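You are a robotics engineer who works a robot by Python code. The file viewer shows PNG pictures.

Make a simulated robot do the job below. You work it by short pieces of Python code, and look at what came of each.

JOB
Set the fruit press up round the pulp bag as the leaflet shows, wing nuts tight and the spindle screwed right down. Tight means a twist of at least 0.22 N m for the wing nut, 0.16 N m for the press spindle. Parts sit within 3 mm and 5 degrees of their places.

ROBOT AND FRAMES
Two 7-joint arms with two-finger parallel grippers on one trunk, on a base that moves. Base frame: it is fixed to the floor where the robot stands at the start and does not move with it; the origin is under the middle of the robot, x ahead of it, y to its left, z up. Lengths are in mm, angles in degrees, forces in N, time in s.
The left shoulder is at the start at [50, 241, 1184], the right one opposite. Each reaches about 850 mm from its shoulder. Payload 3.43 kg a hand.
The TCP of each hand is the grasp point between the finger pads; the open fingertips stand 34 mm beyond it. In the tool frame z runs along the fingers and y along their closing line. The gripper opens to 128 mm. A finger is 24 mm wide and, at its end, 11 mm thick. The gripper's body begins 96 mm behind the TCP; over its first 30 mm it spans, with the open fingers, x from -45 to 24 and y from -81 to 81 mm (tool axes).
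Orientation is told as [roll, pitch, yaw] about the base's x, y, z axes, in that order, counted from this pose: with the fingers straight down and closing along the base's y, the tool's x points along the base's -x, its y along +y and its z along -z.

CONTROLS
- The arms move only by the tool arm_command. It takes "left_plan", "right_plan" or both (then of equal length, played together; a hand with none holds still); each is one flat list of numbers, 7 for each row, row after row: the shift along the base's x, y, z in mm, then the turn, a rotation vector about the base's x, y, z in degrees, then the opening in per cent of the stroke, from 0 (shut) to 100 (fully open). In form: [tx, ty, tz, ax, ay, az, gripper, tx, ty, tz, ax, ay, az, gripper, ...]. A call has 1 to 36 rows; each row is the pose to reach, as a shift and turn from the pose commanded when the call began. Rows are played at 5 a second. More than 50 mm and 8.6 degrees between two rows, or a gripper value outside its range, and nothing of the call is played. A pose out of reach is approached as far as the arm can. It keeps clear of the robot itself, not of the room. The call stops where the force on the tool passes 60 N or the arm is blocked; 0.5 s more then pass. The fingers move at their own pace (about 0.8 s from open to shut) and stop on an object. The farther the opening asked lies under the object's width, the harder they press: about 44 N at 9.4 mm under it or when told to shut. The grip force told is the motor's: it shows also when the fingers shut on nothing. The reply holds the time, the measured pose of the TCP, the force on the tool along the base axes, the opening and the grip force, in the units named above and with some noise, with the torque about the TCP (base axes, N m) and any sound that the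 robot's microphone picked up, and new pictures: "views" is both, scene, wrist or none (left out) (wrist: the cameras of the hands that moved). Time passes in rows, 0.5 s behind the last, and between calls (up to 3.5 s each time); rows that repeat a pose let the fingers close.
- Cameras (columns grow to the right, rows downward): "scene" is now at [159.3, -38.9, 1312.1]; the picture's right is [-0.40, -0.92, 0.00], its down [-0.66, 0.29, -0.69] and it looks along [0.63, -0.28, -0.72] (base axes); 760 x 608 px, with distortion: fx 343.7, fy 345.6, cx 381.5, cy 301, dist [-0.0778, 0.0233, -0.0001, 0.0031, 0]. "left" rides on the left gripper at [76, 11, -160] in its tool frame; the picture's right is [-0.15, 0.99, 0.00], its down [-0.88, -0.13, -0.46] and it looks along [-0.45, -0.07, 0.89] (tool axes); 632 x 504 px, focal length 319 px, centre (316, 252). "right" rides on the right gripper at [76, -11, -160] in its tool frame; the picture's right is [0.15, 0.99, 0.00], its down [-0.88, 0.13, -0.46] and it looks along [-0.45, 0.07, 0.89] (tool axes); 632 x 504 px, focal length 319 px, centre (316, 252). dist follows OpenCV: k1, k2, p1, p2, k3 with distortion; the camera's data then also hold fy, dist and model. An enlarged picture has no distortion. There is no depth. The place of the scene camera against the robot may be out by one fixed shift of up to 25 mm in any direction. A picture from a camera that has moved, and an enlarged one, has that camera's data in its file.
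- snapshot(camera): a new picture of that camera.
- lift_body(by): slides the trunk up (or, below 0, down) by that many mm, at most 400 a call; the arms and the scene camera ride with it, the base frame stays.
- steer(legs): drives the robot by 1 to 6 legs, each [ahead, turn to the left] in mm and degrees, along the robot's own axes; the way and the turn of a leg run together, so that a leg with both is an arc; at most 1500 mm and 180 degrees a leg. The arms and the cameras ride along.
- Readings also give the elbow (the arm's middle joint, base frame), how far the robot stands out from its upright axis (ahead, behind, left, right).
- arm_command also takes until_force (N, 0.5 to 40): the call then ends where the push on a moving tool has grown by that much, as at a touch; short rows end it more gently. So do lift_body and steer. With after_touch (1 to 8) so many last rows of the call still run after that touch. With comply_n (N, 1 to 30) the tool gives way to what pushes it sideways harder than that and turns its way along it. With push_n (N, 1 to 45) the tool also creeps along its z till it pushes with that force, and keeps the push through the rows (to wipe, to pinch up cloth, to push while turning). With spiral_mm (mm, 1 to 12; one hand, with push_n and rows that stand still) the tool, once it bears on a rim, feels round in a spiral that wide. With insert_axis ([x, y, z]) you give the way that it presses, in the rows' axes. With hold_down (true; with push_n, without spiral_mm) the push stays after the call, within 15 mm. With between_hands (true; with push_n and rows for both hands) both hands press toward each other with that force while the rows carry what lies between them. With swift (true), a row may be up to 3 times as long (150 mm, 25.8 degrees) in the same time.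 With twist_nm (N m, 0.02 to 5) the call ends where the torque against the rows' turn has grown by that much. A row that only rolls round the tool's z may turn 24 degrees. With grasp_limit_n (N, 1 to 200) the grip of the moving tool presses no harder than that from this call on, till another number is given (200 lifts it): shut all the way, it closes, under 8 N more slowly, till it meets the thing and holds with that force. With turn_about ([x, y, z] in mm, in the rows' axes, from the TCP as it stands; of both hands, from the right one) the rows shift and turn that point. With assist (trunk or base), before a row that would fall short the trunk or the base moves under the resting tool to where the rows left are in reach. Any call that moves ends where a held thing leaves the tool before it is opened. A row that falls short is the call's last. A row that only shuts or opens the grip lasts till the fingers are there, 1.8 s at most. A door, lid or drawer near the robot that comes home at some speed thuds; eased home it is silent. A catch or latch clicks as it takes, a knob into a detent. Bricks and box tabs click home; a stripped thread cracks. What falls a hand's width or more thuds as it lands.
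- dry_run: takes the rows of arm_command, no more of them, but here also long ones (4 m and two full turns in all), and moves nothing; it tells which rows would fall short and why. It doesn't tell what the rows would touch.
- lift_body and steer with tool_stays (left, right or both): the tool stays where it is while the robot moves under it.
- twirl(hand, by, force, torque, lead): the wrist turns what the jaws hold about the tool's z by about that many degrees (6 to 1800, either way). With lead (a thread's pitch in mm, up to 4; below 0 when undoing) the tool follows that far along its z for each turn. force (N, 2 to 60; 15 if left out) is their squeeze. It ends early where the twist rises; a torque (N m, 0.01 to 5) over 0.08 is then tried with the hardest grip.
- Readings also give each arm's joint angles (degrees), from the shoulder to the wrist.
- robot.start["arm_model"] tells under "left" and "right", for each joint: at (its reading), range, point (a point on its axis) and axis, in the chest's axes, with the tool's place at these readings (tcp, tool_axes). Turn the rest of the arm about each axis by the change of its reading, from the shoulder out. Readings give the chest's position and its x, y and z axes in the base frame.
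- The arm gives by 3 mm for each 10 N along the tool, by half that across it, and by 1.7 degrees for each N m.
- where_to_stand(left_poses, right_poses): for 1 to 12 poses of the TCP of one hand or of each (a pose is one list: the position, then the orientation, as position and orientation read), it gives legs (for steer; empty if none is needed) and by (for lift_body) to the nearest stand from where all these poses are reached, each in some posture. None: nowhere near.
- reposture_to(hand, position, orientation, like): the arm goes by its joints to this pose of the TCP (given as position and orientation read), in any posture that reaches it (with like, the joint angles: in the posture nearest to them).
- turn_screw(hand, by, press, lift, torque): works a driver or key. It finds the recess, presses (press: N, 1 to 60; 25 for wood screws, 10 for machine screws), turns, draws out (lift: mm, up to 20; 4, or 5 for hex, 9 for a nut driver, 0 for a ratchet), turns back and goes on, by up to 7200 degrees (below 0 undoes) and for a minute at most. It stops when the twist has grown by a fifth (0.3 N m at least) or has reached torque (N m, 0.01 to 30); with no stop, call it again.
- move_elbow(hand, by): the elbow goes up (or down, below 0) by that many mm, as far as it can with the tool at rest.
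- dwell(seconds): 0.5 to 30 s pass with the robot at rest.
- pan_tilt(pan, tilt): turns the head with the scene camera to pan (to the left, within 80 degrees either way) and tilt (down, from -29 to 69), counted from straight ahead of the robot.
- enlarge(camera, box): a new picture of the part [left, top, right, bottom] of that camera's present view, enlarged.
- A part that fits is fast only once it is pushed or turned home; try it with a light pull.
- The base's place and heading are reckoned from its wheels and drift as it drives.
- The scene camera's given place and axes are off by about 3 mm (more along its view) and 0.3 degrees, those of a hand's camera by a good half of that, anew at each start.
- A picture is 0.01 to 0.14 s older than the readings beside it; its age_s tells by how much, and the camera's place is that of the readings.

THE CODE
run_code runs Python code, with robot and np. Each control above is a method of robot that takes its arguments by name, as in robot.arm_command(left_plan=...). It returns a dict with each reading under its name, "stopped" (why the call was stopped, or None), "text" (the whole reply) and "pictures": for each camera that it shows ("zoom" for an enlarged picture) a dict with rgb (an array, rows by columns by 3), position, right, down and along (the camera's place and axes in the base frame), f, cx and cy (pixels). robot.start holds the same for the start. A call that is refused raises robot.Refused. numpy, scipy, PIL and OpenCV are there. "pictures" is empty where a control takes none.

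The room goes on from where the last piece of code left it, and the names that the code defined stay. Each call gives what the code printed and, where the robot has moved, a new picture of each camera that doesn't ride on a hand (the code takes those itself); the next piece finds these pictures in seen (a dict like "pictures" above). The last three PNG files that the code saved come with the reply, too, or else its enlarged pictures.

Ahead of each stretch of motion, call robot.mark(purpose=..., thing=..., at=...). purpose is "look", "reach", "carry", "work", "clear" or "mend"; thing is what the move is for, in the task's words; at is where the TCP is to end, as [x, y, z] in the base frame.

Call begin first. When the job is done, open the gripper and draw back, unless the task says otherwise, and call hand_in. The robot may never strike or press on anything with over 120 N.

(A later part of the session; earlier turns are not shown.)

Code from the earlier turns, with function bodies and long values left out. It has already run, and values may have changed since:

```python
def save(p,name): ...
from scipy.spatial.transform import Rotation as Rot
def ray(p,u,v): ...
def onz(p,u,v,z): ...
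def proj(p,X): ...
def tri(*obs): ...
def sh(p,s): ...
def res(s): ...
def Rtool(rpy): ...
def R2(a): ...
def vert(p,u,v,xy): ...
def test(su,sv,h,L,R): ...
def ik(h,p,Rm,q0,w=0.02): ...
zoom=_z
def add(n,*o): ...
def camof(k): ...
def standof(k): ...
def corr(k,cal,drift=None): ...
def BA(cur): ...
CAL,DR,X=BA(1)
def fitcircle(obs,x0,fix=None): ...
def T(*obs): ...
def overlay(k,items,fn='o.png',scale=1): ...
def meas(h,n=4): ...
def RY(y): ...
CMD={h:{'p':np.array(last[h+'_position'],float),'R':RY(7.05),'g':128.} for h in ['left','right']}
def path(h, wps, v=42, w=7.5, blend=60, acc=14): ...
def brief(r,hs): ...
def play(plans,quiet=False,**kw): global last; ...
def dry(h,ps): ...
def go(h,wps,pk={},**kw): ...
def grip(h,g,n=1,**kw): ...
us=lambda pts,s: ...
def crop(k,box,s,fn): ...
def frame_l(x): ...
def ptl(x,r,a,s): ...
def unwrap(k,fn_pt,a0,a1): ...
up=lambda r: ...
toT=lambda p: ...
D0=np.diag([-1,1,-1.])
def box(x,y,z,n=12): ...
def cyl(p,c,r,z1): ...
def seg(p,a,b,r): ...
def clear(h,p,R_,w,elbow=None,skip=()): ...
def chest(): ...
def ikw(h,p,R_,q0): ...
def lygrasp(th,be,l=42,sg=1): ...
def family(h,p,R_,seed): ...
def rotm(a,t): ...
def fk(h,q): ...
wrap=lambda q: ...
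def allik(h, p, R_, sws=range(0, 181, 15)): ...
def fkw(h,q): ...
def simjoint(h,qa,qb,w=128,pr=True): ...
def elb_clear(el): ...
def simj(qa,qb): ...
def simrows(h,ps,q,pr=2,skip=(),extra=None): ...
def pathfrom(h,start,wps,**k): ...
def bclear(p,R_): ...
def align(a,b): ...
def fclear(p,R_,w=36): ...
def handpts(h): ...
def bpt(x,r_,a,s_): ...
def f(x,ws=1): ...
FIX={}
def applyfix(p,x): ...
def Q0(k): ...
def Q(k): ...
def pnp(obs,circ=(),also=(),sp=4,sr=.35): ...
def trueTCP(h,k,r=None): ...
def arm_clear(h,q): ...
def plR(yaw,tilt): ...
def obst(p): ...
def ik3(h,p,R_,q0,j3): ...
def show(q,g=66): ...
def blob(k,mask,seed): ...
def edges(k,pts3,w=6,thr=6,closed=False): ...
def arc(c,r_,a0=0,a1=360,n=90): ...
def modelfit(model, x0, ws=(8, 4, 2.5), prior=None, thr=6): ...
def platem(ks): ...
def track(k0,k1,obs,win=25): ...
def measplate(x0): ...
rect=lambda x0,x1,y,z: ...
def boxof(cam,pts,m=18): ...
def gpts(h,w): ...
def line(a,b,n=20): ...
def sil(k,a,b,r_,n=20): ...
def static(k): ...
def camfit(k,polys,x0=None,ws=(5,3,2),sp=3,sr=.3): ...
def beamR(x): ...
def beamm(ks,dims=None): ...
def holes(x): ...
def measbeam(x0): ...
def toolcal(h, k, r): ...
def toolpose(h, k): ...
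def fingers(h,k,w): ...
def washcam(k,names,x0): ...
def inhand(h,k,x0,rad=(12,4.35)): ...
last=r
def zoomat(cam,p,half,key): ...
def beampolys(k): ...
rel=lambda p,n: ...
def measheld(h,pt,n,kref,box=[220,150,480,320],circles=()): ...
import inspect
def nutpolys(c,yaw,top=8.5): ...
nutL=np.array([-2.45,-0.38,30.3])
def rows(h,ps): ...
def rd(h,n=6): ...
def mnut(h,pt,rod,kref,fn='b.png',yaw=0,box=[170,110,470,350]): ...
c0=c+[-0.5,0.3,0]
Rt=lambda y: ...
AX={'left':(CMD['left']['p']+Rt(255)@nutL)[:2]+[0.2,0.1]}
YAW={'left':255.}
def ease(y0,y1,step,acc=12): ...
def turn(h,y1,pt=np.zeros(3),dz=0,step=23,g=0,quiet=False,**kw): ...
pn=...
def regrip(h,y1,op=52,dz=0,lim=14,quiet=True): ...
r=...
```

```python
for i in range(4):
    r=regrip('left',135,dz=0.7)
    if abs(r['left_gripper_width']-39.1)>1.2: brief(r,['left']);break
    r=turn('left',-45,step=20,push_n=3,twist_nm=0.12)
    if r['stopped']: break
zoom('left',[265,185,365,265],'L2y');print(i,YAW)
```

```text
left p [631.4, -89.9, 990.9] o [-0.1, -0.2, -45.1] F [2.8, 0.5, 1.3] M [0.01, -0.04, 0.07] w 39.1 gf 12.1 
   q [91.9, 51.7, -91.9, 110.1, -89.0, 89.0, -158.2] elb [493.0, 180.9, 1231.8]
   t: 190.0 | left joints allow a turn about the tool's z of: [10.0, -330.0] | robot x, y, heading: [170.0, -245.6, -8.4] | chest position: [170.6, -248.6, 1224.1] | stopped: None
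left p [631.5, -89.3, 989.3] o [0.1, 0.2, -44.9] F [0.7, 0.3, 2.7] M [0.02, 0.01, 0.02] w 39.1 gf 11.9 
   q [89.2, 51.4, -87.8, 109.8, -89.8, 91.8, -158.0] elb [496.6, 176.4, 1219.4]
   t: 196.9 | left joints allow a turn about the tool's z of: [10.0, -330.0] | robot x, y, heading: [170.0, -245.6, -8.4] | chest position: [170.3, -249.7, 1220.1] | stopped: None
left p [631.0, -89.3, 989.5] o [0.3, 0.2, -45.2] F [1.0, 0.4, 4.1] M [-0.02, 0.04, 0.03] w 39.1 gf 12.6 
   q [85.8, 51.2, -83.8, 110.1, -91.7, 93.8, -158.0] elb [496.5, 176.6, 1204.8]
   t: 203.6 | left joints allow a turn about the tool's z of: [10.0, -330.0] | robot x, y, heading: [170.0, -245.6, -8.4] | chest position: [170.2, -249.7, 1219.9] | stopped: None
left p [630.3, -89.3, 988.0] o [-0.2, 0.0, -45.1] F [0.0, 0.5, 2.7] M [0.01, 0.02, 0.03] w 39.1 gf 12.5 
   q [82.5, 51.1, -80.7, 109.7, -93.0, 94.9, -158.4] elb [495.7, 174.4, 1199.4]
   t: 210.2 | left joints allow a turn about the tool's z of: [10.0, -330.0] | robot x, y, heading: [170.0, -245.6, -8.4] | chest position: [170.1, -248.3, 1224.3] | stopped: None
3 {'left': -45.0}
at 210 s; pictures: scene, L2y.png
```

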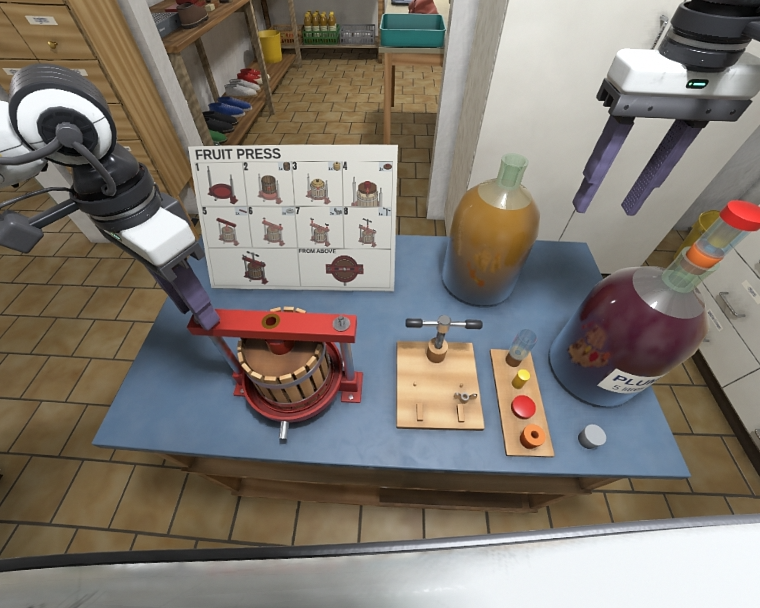

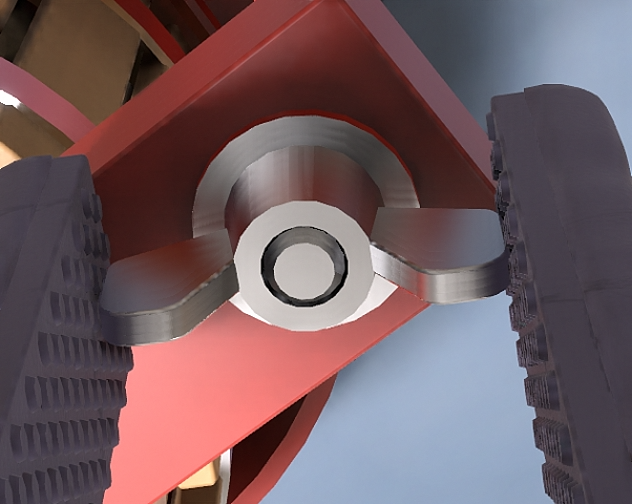

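```python
r=regrip('left',135,dz=1.5,lim=28,quiet=False)
if abs(r['left_gripper_width']-39.1)<1.6:
    r=turn('left',-45,step=10,push_n=2,twist_nm=0.14)
zoom('left',[265,185,365,265],'L2y');print(YAW)
```

```text
left p [631.1, -89.6, 989.0] o [0.0, -0.1, 135.1] F [0.4, 0.9, 0.1] M [0.0, 0.03, -0.01] w 39.2 gf 25.8 
   q [80.6, 50.8, -77.2, 109.9, -93.7, 97.2, 21.9] elb [499.4, 177.1, 1187.9]
   t: 214.1 | left joints allow a turn about the tool's z of: [190.0, -150.0] | robot x, y, heading: [170.0, -245.6, -8.4] | chest position: [170.4, -249.4, 1219.1] | stopped: None
left p [631.8, -90.2, 988.4] o [0.0, -0.2, -45.4] F [2.9, -1.3, 2.0] M [0.0, -0.01, 0.03] w 39.2 gf 25.8 
   q [80.6, 50.9, -77.4, 110.1, -93.8, 96.8, -158.5] elb [497.9, 177.2, 1190.1]
   t: 218.2 | left joints allow a turn about the tool's z of: [10.0, -330.0] | robot x, y, heading: [170.0, -245.6, -8.4] | chest position: [170.5, -249.5, 1219.1] | stopped: None
{'left': -45.0}
at 218 s; pictures: scene, L2y.png
```

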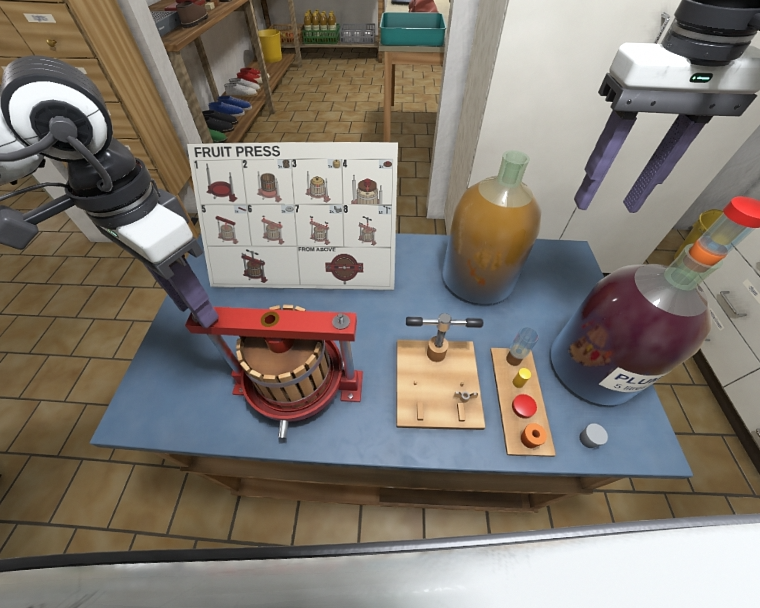

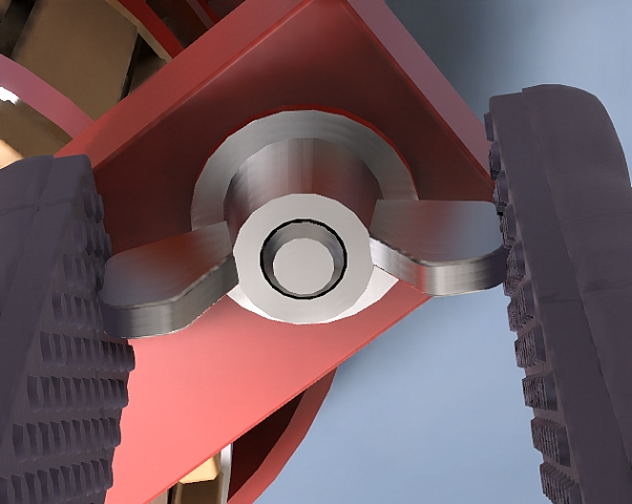

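```python
for i in range(2):
    r=regrip('left',135,dz=0.7,lim=28)
    if abs(r['left_gripper_width']-39.1)>1.6: brief(r,['left']);break
    r=turn('left',-45,step=10,push_n=2,twist_nm=0.14)
    if r['stopped']: break
zoom('left',[265,185,365,265],'L2y');print(i,YAW)
zoomat('scene',X['rodL']+[0,0,0],26,'S2o')
```

```text
left p [631.7, -90.0, 988.4] o [0.0, -0.3, 28.2] F [0.5, 1.6, 0.4] M [0.02, -0.03, -0.14] w 39.2 gf 25.8 
   q [77.6, 50.3, -74.0, 110.1, -95.5, 98.7, -85.0] elb [495.0, 172.9, 1182.6]
   t: 224.9 | left joints allow a turn about the tool's z of: [80.0, -260.0] | robot x, y, heading: [170.0, -245.6, -8.4] | chest position: [169.5, -249.8, 1220.8] | stopped in row 12 (left hand): the torque grew by the amount asked; the commanded pose is now the measured one | stopped: stopped in row 12 (left hand): the torque grew by the amount asked; the commanded pose is now the measured one
0 {'left': 28.2}
at 225 s; pictures: scene, L2y.png, S2o.png
```

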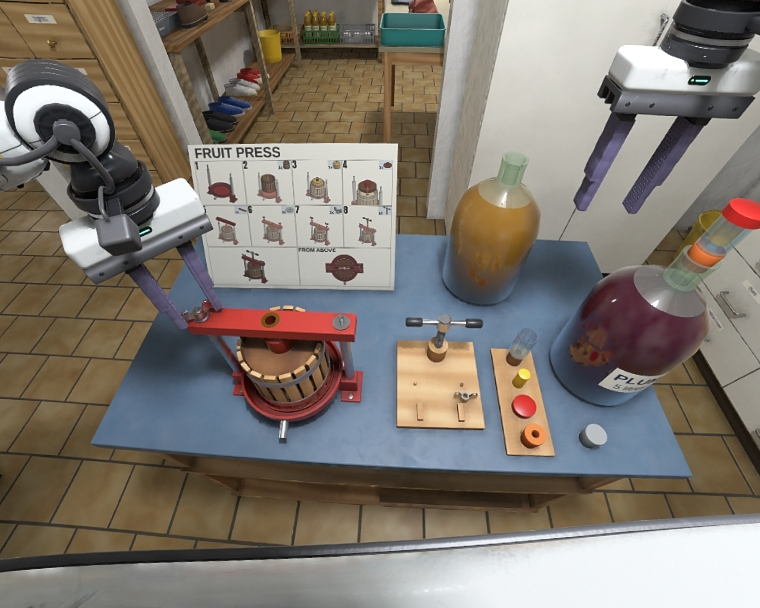

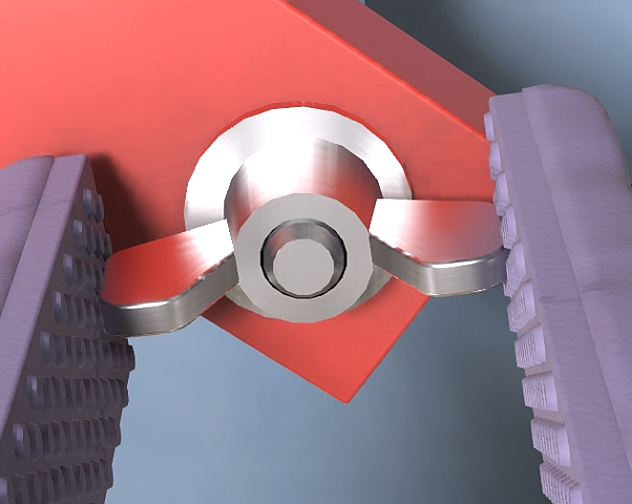

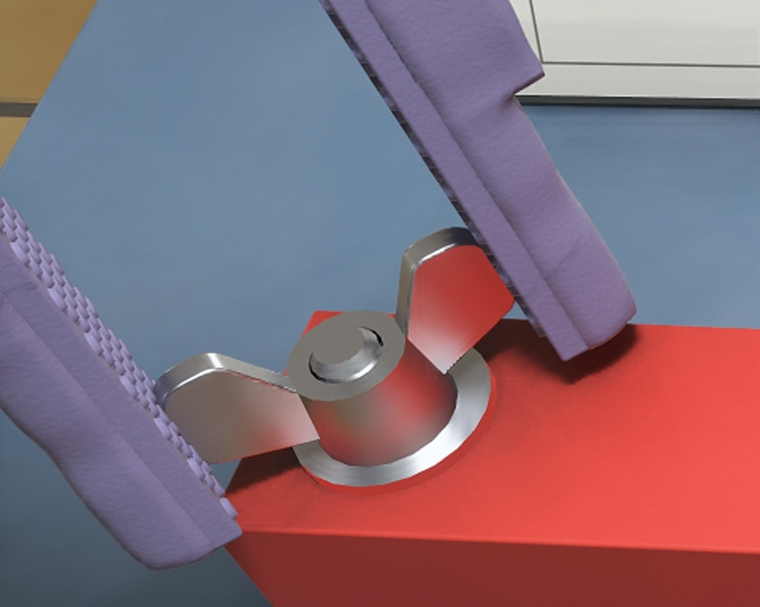

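```python
r=turn('left',YAW['left']-6,step=1.5,twist_nm=0.6)
print([l for l in r['text'].split('\n') if 'sound' in l.lower()],YAW)
zoom('left',[265,185,365,265],'L2y')
```

```text
left p [631.7, -90.0, 988.4] o [0.1, -0.3, 23.0] F [-0.5, 2.8, 0.5] M [-0.07, -0.04, 0.19] w 39.2 gf 25.7 
   q [77.7, 50.3, -74.1, 110.1, -95.5, 98.7, -90.1] elb [498.7, 175.2, 1179.6]
   t: 226.0 | left joints allow a turn about the tool's z of: [80.0, -260.0] | robot x, y, heading: [170.0, -245.5, -8.4] | chest position: [169.5, -249.5, 1220.8] | stopped: None
[] {'left': 22.2}
at 226 s; pictures: scene, L2y.png
```

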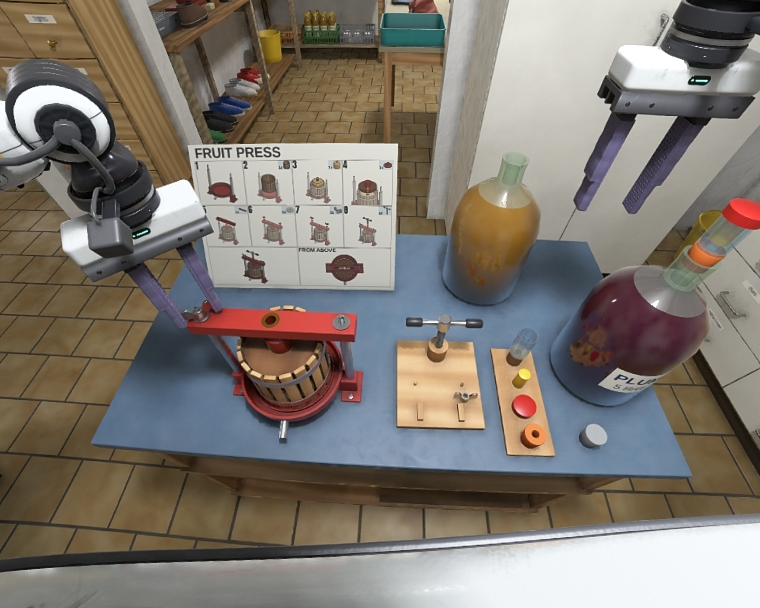

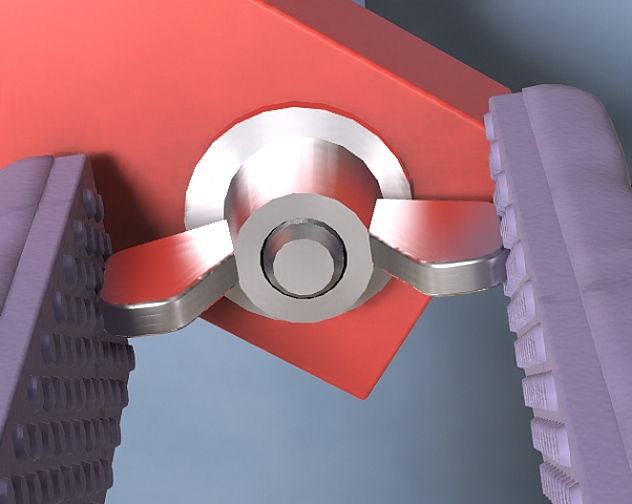

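```python
r=turn('left',YAW['left']-20,step=2.5,twist_nm=0.22)
print([l for l in r['text'].split('\n') if 'sound' in l.lower()],YAW)
zoom('left',[265,185,365,265],'L2y')
```

```text
left p [631.4, -90.1, 988.5] o [0.3, -0.2, 2.8] F [-0.3, 2.3, -0.2] M [0.0, -0.02, 0.21] w 38.7 gf 23.4 
   q [77.9, 50.3, -74.4, 110.1, -95.4, 98.7, -110.2] elb [494.6, 176.6, 1184.0]
   t: 228.6 | left joints allow a turn about the tool's z of: [60.0, -280.0] | robot x, y, heading: [170.0, -245.5, -8.4] | chest position: [169.4, -249.7, 1220.8] | stopped: None
[] {'left': 2.1999999999999993}
at 229 s; pictures: scene, L2y.png
```

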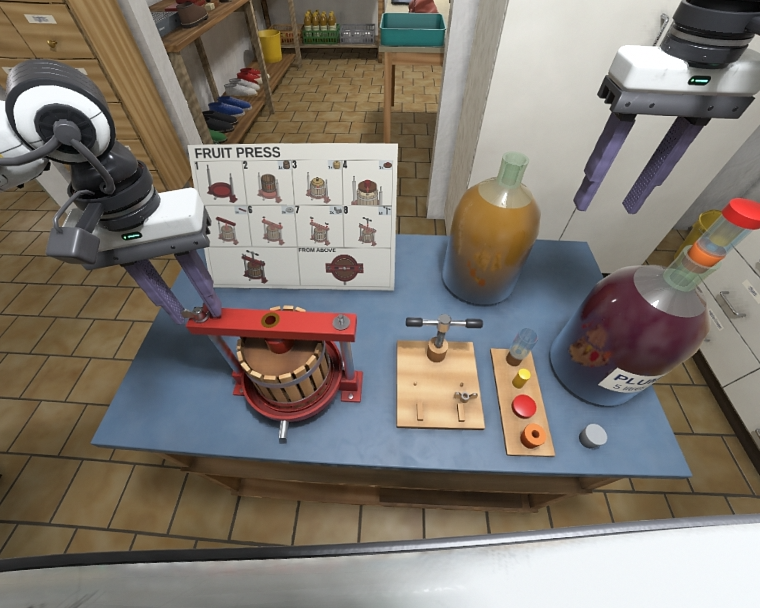

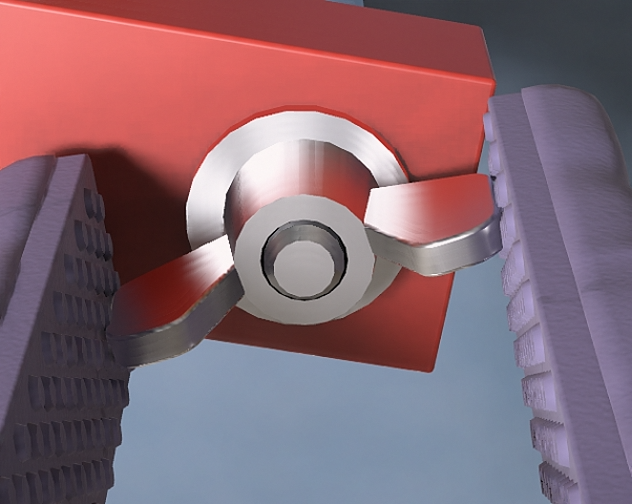

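```python
r=regrip('left',24,op=48,lim=200,quiet=False)
zoom('left',[265,185,365,265],'L2x')
r=turn('left',YAW['left']-15,step=2.5,twist_nm=0.5)
print([l for l in r['text'].split('\n') if 'sound' in l.lower()],YAW)
zoom('left',[265,185,365,265],'L2y')
```

```text
left p [629.7, -89.7, 987.8] o [0.1, -0.3, 24.3] F [0.1, -0.9, 0.8] M [-0.01, 0.0, -0.01] w 38.3 gf 43.7 
   q [77.2, 50.2, -73.6, 110.2, -95.7, 99.1, -88.7] elb [493.7, 174.8, 1180.2]
   t: 230.9 | left joints allow a turn about the tool's z of: [80.0, -260.0] | robot x, y, heading: [170.0, -245.5, -8.4] | chest position: [169.5, -249.9, 1220.8] | stopped: None
left p [629.9, -89.6, 987.8] o [0.1, 0.0, 16.8] F [0.0, 1.4, 0.3] M [-0.31, -0.05, -0.19] w 38.3 gf 43.7 
   q [77.3, 50.1, -73.6, 109.9, -95.5, 99.1, -96.5] elb [497.7, 173.4, 1178.4]
   t: 232.7 | left joints allow a turn about the tool's z of: [70.0, -270.0] | robot x, y, heading: [170.1, -245.6, -8.4] | chest position: [169.5, -249.8, 1220.8] | stopped in row 4 (left hand): the torque grew by the amount asked; the commanded pose is now the measured one | stopped: stopped in row 4 (left hand): the torque grew by the amount asked; the commanded pose is now the measured one
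[] {'left': 16.8}
at 233 s; pictures: scene, L2x.png, L2y.png
```

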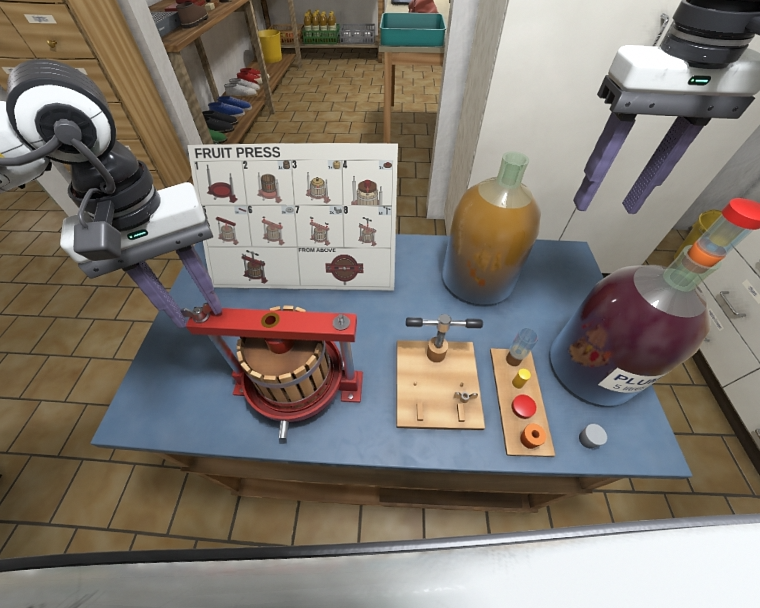

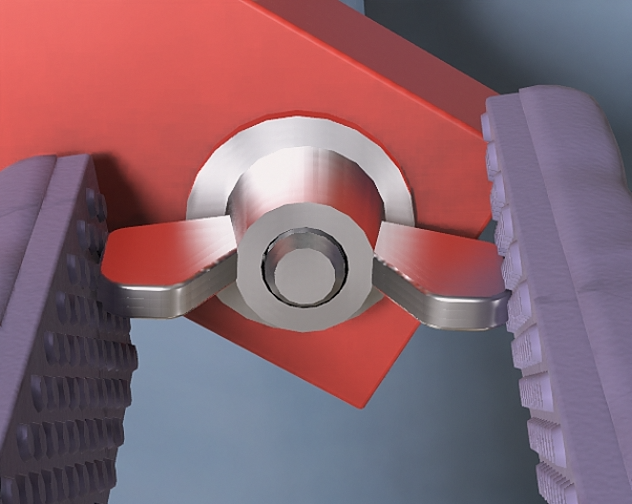

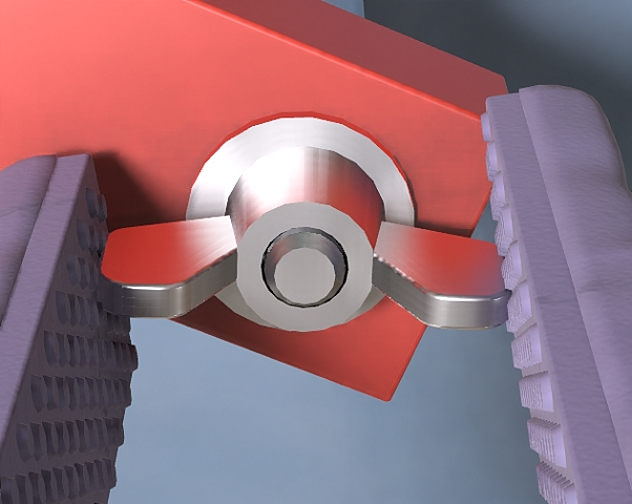

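```python
r=turn('left',YAW['left']-1.5,step=0.8)
print([l for l in r['text'].split('\n') if 'sound' in l.lower()],YAW)
```

```text
left p [629.8, -89.6, 987.7] o [0.4, 0.0, 16.4] F [-0.7, 6.4, -0.1] M [-0.02, 0.02, 0.39] w 38.1 gf 43.1 
   q [77.3, 49.9, -73.7, 109.8, -95.5, 99.4, -96.6] elb [499.4, 173.2, 1179.5]
   t: 233.9 | left joints allow a turn about the tool's z of: [70.0, -270.0] | robot x, y, heading: [170.0, -245.5, -8.4] | chest position: [169.5, -249.5, 1220.8] | stopped: None
[] {'left': 15.3}
at 234 s; pictures: scene
```

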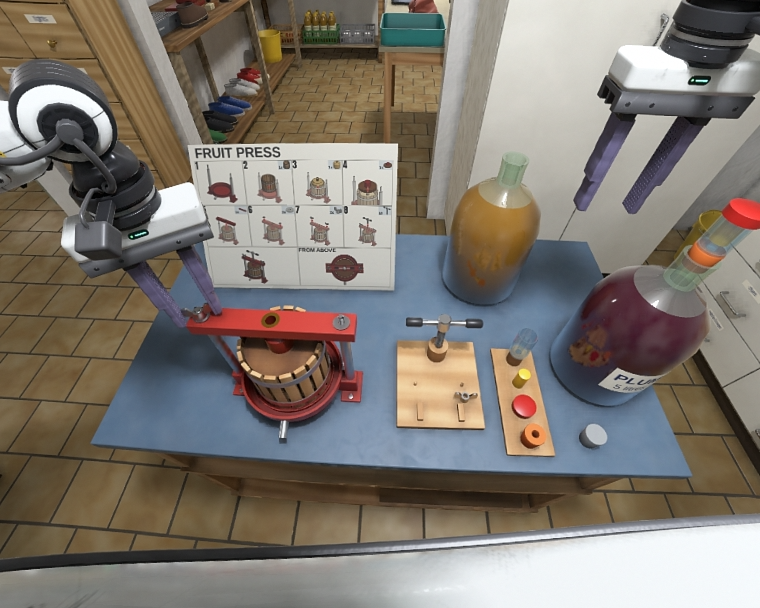

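```python
c=CMD['left']['p'].copy();yl=YAW['left']
CMD['left']['g']=52
pl=[(c,RY(yl),52)]+path('left',[(c+[0,0,55],yl,52),([655,80,1090],[-40,0,5],52)],blend=35)
CMD['left']['g']=0
hov=X['nB']+[2.3,5,0.7]+[0,0,56];YB=-15.9
pr=path('right',[([hov[0]+5,hov[1]-10,965],YB,54),(hov,YB,52)],blend=70)
print(len(pl),len(pr),dry('left',pl),dry('right',pr));print(last['right_position'])
for p,_,_ in pr: print(p.round(0))
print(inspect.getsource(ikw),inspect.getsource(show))
```

```text
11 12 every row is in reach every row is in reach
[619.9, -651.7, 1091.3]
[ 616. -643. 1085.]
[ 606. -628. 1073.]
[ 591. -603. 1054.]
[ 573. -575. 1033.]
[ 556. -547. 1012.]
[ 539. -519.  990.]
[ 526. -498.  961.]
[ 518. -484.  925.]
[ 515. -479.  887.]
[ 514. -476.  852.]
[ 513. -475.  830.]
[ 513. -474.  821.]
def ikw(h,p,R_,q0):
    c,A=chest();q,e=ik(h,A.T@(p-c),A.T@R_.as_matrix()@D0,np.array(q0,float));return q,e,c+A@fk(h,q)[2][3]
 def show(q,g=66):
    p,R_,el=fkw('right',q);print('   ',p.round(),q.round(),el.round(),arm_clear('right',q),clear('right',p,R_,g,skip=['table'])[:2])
at 234 s; pictures: scene
```

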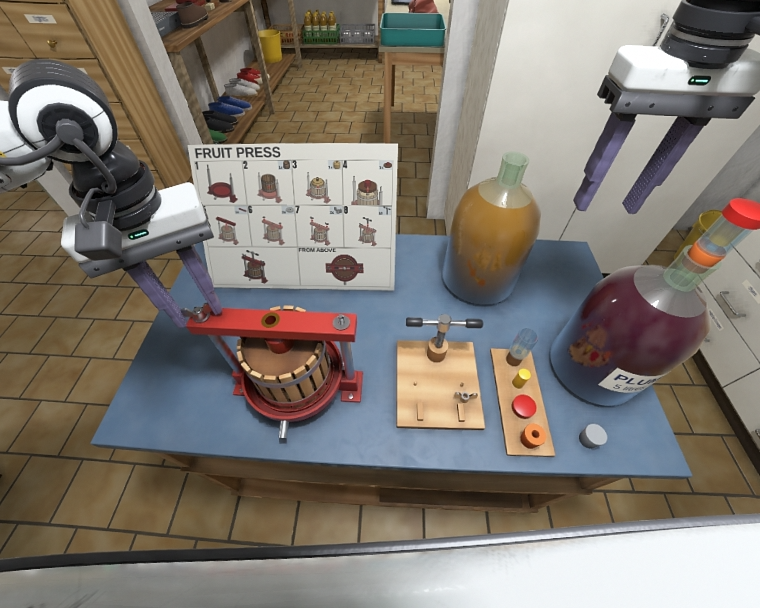

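```python
q=np.array(last['right_joint angles'])
for p,R_,g in pr+[(pr[-1][0]-[0,0,29],pr[-1][1],52)]:
    q,e,el=ikw('right',p,R_,q);show(q,g)
```

```text
[ 616. -644. 1085.] [ 117.   51. -111.   87.  106.  -91.   40.] [ 336. -751. 1308.] (163, 190, 200) [(74, 'fing', 'D2'), (86, 'body', 'D2')]
    [ 606. -628. 1073.] [ 116.   52. -111.   92.  106.  -90.   44.] [ 333. -754. 1305.] (157, 189, 199) [(74, 'fing', 'D2'), (80, 'body', 'D2')]
    [ 591. -603. 1054.] [ 115.   53. -111.   99.  105.  -87.   50.] [ 332. -756. 1301.] (150, 187, 197) [(69, 'fing', 'D2'), (80, 'body', 'D2')]
    [ 573. -575. 1033.] [ 114.   52. -112.  105.  103.  -84.   56.] [ 335. -755. 1297.] (145, 182, 192) [(74, 'fing', 'D2'), (95, 'body', 'D2')]
    [ 556. -547. 1012.] [ 113.   51. -113.  111.  101.  -80.   63.] [ 342. -752. 1294.] (142, 175, 185) [(83, 'fing', 'D2'), (111, 'fing', 'spindle')]
    [ 539. -519.  990.] [ 111.   49. -114.  116.   99.  -77.   70.] [ 353. -746. 1289.] (140, 164, 174) [(94, 'fing', 'spindle'), (102, 'fing', 'D2')]
    [ 526. -498.  961.] [ 107.   47. -115.  119.   95.  -74.   76.] [ 367. -739. 1280.] (133, 149, 159) [(73, 'fing', 'spindle'), (100, 'fing', 'lock')]
    [ 518. -484.  925.] [ 103.   44. -117.  120.   89.  -70.   81.] [ 381. -731. 1265.] (119, 129, 139) [(59, 'fing', 'spindle'), (90, 'fing', 'lock')]
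    [ 515. -479.  887.] [  98.   42. -120.  118.   84.  -66.   83.] [ 392. -724. 1247.] (102, 108, 118) [(58, 'fing', 'spindle'), (85, 'fing', 'lock')]
    [ 514. -476.  852.] [  94.   40. -121.  116.   79.  -63.   85.] [ 400. -717. 1228.] (88, 89, 99) [(59, 'fing', 'spindle'), (83, 'body', 'spindle')]
    [ 513. -475.  830.] [  91.   39. -123.  114.   77.  -61.   86.] [ 405. -712. 1216.] (80, 77, 87) [(60, 'fing', 'spindle'), (63, 'body', 'spindle')]
    [ 513. -474.  821.] [  90.   38. -123.  113.   76.  -60.   86.] [ 407. -710. 1211.] (78, 73, 83) [(55, 'body', 'spindle'), (60, 'fing', 'spindle')]
    [ 513. -474.  792.] [  86.   37. -124.  110.   73.  -57.   87.] [ 412. -704. 1194.] (69, 60, 70) [(35, 'body', 'spindle'), (60, 'fing', 'spindle')]
at 234 s; pictures: none, as the robot has not moved
```

```python
robot.mark(purpose='clear',thing='wing nut',at=[655,80,1090])
play({'left':pl})
robot.mark(purpose='reach',thing='wing nut',at=[float(x) for x in hov-[0,0,28]])
play({'right':pr})
show(np.array(last['right_joint angles']),52)
zoom('right',[170,110,450,330],'R2s')
overlay('R2s',nutpolys(X['nB'],-16.3),'a.png',1.3)
zoomat('right',X['nB'],50,'R2t')
```

```text
left p [655.9, 79.7, 1089.2] o [-39.8, 0.1, 5.2] F [-0.3, -0.2, -0.4] M [-0.01, -0.02, 0.0] w 52.1 gf 0.1 
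   q [67.8, 83.9, -56.4, 89.2, -55.0, 87.6, -158.7] elb [351.7, 275.3, 1215.1]
   t: 238.6 | left joints allow a turn about the tool's z of: [10.0, -330.0] | robot x, y, heading: [170.0, -245.6, -8.4] | chest position: [169.5, -249.8, 1220.8] | stopped: None
right p [512.9, -477.0, 821.9] o [-0.1, -0.4, -16.1] F [0.1, -0.2, 0.0] M [0.0, -0.04, 0.0] w 53.7 gf 0.1 
   q [90.1, 39.1, -122.9, 113.9, 75.0, -60.3, 86.4] elb [402.0, -712.4, 1213.3]
   t: 241.4 | right joints allow a turn about the tool's z of: [90.0, -260.0] | robot x, y, heading: [170.0, -245.5, -8.4] | chest position: [170.2, -247.3, 1223.1] | stopped: None
    [ 512. -476.  824.] [  90.   39. -123.  114.   75.  -60.   86.] [ 405. -711. 1213.] (79, 76, 86) [(59, 'body', 'spindle'), (60, 'fing', 'spindle')]
at 241 s; pictures: scene, R2s.png, a.png, R2t.png
```

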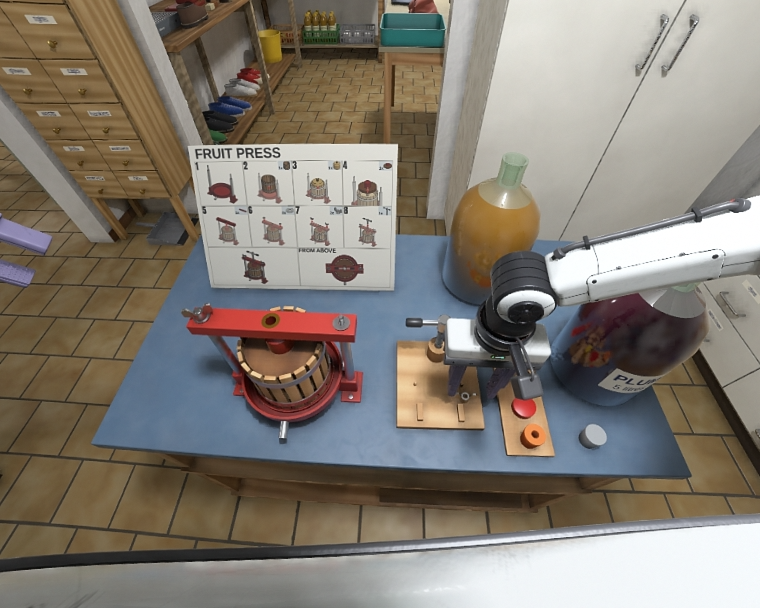

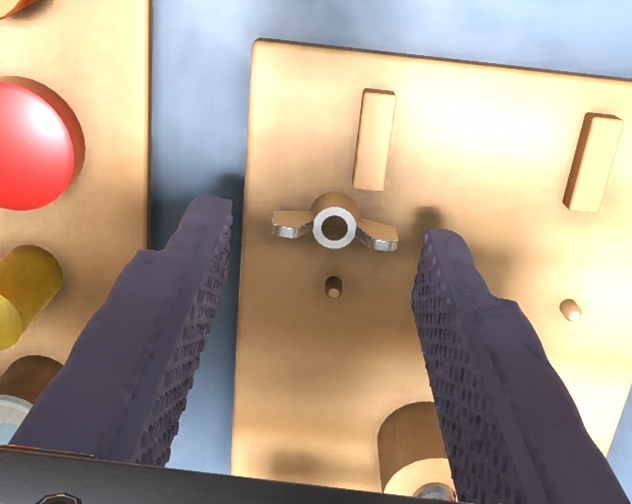

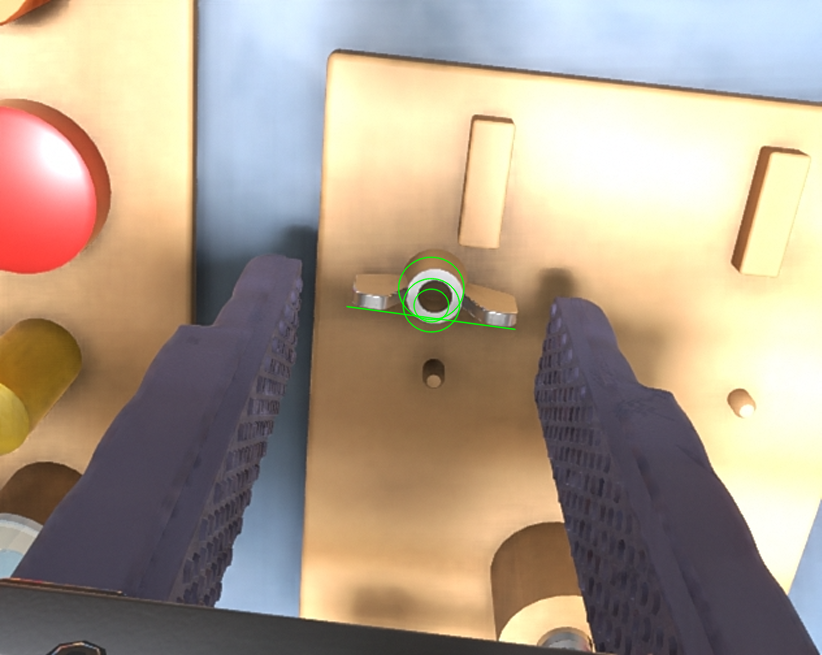

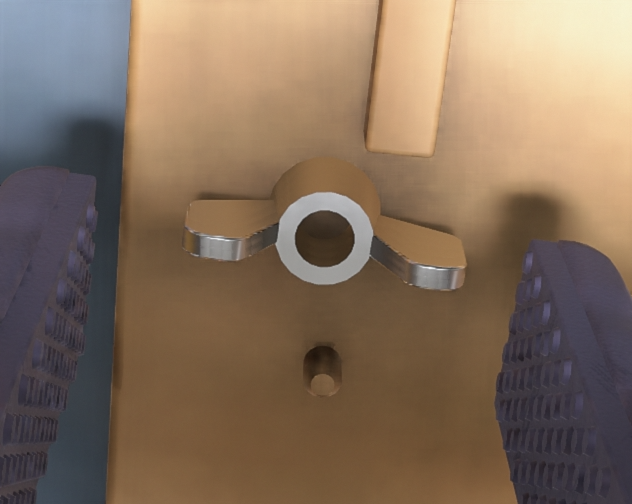

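```python
X['pgB']=onz(Q('L2s'),141,263,758.6);X['pgA']=onz(Q('L2s'),395,262,758.6)
pnp([('R2s','nB',334,228),('R2s','pgB',334,293),('R2s','pgA',573,314)],sp=3,sr=.15)
t,Rm=toolpose('right','R2s');print(t,Rot.from_matrix(Rm@D0).as_euler('xyz',degrees=True), t-X['nB'],CMD['right']['p'],CMD['right']['p']-t)
overlay('R2s',nutpolys(X['nB'],-16.3)+fingers('right','R2s',53.7),'a.png',1.3)
```

```text
pnp [ 1.97 -1.22 -0.23  0.03 -0.02 -0.1 ] res [ 0.3  0.4 -0.2 -1.4 -0.1  1. ]
[ 508.59 -482.35  822.94] [ -0.02  -0.44 -16.54] [-1.62 -3.09 59.05] [ 512.51 -474.26  820.59] [ 3.92  8.09 -2.35]
at 241 s; pictures: a.png
```

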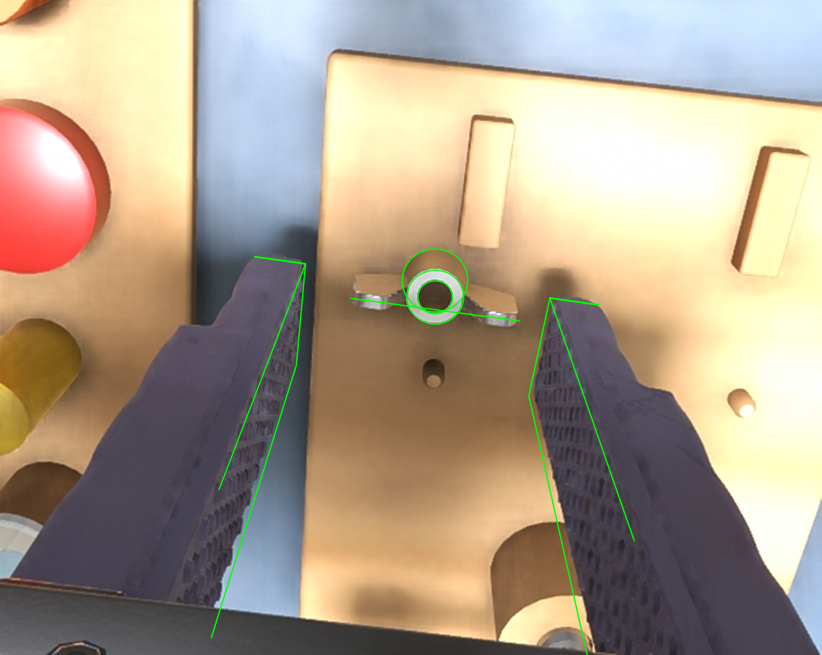

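```python
c=CMD['right']['p'];tgt=c+np.array([1.7,1.4,-30])
go('right',[(tgt,-15.8,50)],pk=dict(v=14,acc=6))
grip('right',0,1,grasp_limit_n=14)
zoom('right',[170,110,450,330],'R2u');FIX['R2u']=FIX['R2s']
zoom('right',[265,185,365,265],'R2y')
```

```text
right p [513.8, -475.8, 792.1] o [0.0, -0.3, -15.6] F [0.1, -0.1, -0.7] M [0.0, 0.01, 0.02] w 50.4 gf 0.0 
   q [87.1, 36.6, -124.8, 110.3, 72.7, -57.1, 86.7] elb [413.9, -705.5, 1198.5]
   t: 242.6 | right joints allow a turn about the tool's z of: [90.0, -260.0] | robot x, y, heading: [170.0, -245.5, -8.4] | chest position: [170.4, -248.9, 1220.0] | stopped: None
right p [513.8, -475.8, 792.0] o [0.0, -0.3, -15.6] F [-0.4, -0.4, 0.1] M [0.01, 0.0, 0.02] w 39.2 gf 12.1 
   q [87.1, 36.6, -124.8, 110.3, 72.6, -57.1, 86.7] elb [413.9, -705.5, 1198.5]
   t: 244.1 | right joints allow a turn about the tool's z of: [90.0, -260.0] | robot x, y, heading: [170.0, -245.6, -8.4] | chest position: [170.4, -248.9, 1220.0] | stopped: None
at 244 s; pictures: scene, R2u.png, R2y.png
```

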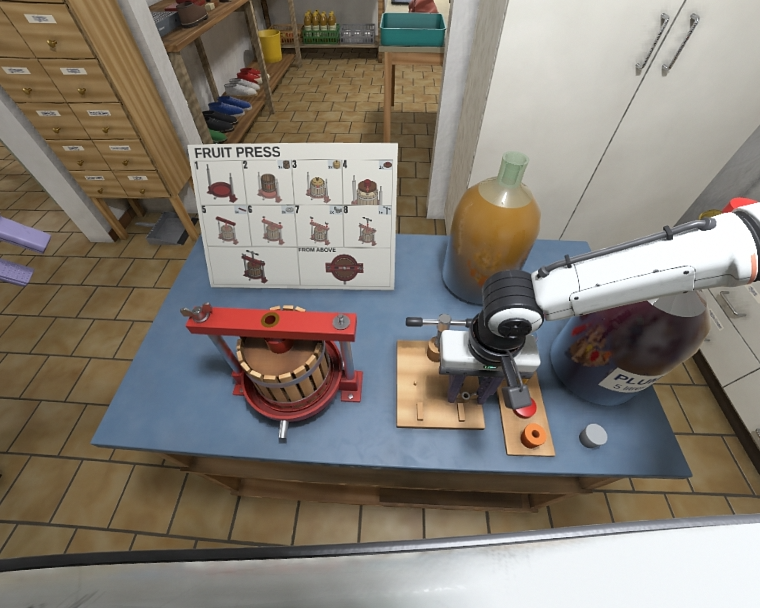

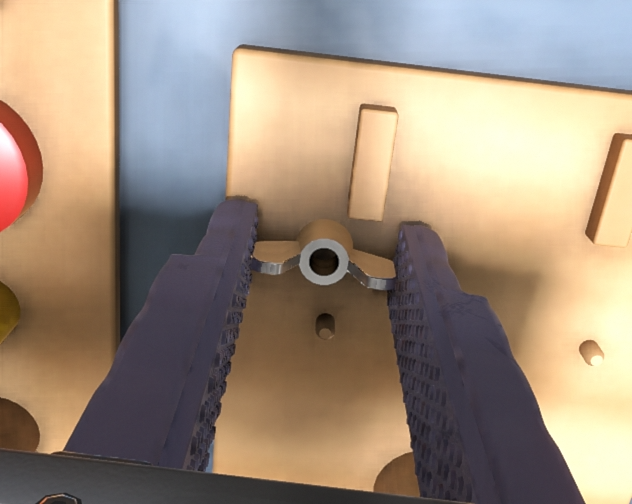

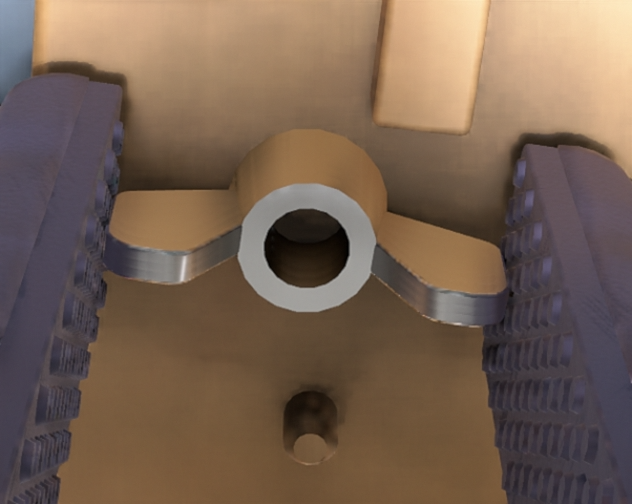

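```python
pnp([('R2u','pgB',325,333),('R2u','pgA',597,360)],sp=3,sr=.15)
t,Rm=toolpose('right','R2u');pn=onz(Q('R2u'),324,261.5,763.9);nutR=Rm.T@(pn-t);print(t,pn,nutR)
Y=210;off=Rt(Y)@nutR;biasR=np.array([1,7,2.5])
end=X['rodR']+biasR+[0,0,12.5+6]-off
c=CMD['right']['p']
wps=[(c+[0,0,50],-15.8,0),([512,-455,930],35,0),([525,-385,1035],115,0),([end[0],end[1],1052],Y-8,0),(end,Y,0)]
ps=path('right',wps,blend=[25,60,60,25],w=8.3)
print(len(ps),dry('right',ps),end)
q=np.array(last['right_joint angles'])
for i,(p,R_,g) in enumerate(ps):
    q,e,el=ikw('right',p,R_,q)
    if i%2==0: show(q,40)
```

```text
pnp [ 3.01 -0.79 -0.91  0.01 -0.02 -0.05] res [ 0.2 -0.4 -0.3  0.4]
[ 510.74 -480.08  789.61] [ 509.65 -479.74  763.9 ] [ 1.35  0.04 25.7 ]
32 every row is in reach [ 580.53 -283.26 1008.98]
    [ 514. -473.  800.] [  88.   37. -124.  111.   74.  -58.   86.] [ 413. -704. 1200.] (72, 63, 73) [(39, 'body', 'spindle'), (59, 'fing', 'spindle')]
    [ 514. -471.  847.] [  94.   39. -122.  116.   79.  -62.   82.] [ 406. -712. 1227.] (88, 86, 96) [(62, 'fing', 'spindle'), (79, 'body', 'spindle')]
    [ 513. -466.  875.] [  98.   39. -121.  118.   83.  -64.   66.] [ 404. -712. 1245.] (102, 100, 110) [(57, 'fing', 'spindle'), (94, 'fing', 'lock')]
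    [ 513. -459.  904.] [ 101.   39. -119.  120.   87.  -67.   50.] [ 403. -712. 1261.] (117, 114, 124) [(54, 'fing', 'spindle'), (106, 'fing', 'lock')]
    [ 514. -448.  933.] [ 104.   38. -117.  121.   91.  -69.   35.] [ 404. -707. 1275.] (133, 127, 137) [(60, 'fing', 'spindle'), (123, 'fing', 'lock')]
    [ 515. -438.  953.] [ 106.   37. -114.  120.   94.  -71.   19.] [ 406. -702. 1284.] (145, 134, 144) [(68, 'fing', 'spindle'), (136, 'body', 'rodR')]
    [ 517. -426.  974.] [ 108.   35. -111.  120.   97.  -73.    4.] [ 411. -694. 1293.] (156, 141, 151) [(86, 'fing', 'spindle'), (130, 'fing', 'rodR')]
    [ 520. -412.  994.] [ 109.   33. -108.  118.  100.  -76.  -11.] [ 416. -685. 1300.] (166, 148, 158) [(104, 'fing', 'spindle'), (109, 'fing', 'rodR')]
    [ 525. -396. 1012.] [ 109.   31. -105.  116.  102.  -78.  -27.] [ 423. -673. 1305.] (172, 152, 162) [(87, 'fing', 'rodR'), (124, 'fing', 'spindle')]
    [ 531. -379. 1026.] [ 109.   27. -103.  113.  104.  -80.  -42.] [ 432. -659. 1308.] (176, 156, 166) [(69, 'fing', 'rodR'), (138, 'fing', 'spindle')]
    [ 538. -363. 1035.] [ 108.   24. -100.  110.  105.  -82.  -58.] [ 441. -645. 1307.] (178, 158, 168) [(58, 'fing', 'rodR'), (151, 'fing', 'spindle')]
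    [ 547. -346. 1041.] [107.  21. -98. 107. 105. -84. -73.] [ 451. -629. 1305.] (180, 160, 170) [(51, 'fing', 'rodR'), (160, 'fing', 'spindle')]
    [ 557. -327. 1045.] [106.  17. -97. 102. 105. -85. -90.] [ 460. -611. 1301.] (183, 163, 173) [(48, 'fing', 'rodR'), (160, 'fing', 'spindle')]
    [ 567. -308. 1048.] [ 105.   14.  -95.   98.  104.  -86. -106.] [ 468. -592. 1297.] (188, 168, 178) [(51, 'fing', 'rodR'), (164, 'fing', 'spindle')]
    [ 576. -292. 1048.] [ 104.   10.  -94.   94.  103.  -88. -122.] [ 475. -575. 1292.] (193, 173, 183) [(52, 'fing', 'rodR'), (169, 'fing', 'spindle')]
    [ 581. -283. 1018.] [ 101.    9.  -96.   92.  100.  -85. -134.] [ 481. -566. 1275.] (186, 166, 176) [(22, 'fing', 'rodR'), (148, 'fing', 'spindle')]
at 244 s; pictures: scene
```

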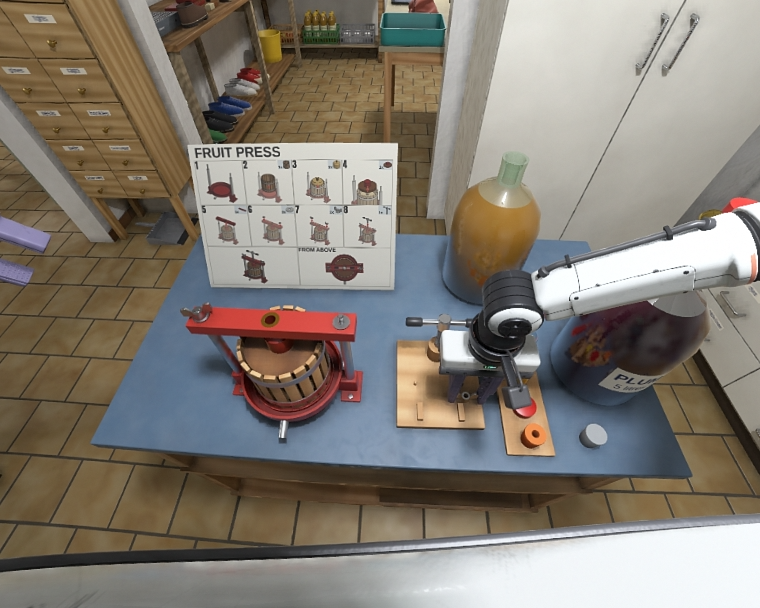

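```python
cam=np.array([76,-11,-160.]);nutR=cam+(nutR-cam)*188.1/185.7;print(nutR)
end=X['rodR']+biasR+[0,0,12.5+7]-Rt(Y)@nutR
wps[-1]=(end,Y,0);wps[-2]=([end[0],end[1],1054],Y-8,0)
ps=path('right',wps,blend=[25,60,60,25],w=8.3,acc=10)
robot.mark(purpose='carry',thing='wing nut',at=[float(x) for x in end])
play({'right':ps});YAW['right']=float(Y)
pn=mnut('right',nutR,'rodR','R2m',box=[140,110,470,370])
overlay('R2w',beampolys('R2w')+nutpolys(pn,Y)+[[*X['rodR'],3]],'a.png',1.3)
```

```text
[ 0.39  0.18 28.1 ]
right p [579.6, -285.7, 1014.3] o [-0.1, -0.3, -150.1] F [-0.7, -1.2, -0.4] M [0.01, 0.0, 0.01] w 39.2 gf 12.5 
   q [99.6, 8.5, -95.7, 92.3, 99.5, -85.7, -135.5] elb [481.9, -566.2, 1272.7]
   t: 251.2 | right joints allow a turn about the tool's z of: [330.0, -30.0] | robot x, y, heading: [170.0, -245.5, -8.4] | chest position: [170.3, -249.8, 1222.4] | stopped: None
cam R2w [ 2.85 -5.6  -0.36  0.09  0.1   0.06] 127 143
tcp [ 577.98 -291.04 1013.21] rel [-2.06 -2.01 22.82] d [-2.51 -1.41 22.82] rpy [  -0.15   -0.36 -150.42]
cam S2n [ 5.24 -4.27 -0.69 -0.12  0.03 -0.14] 440 451
at 251 s; pictures: scene, S2o.png, b.png, a.png
```

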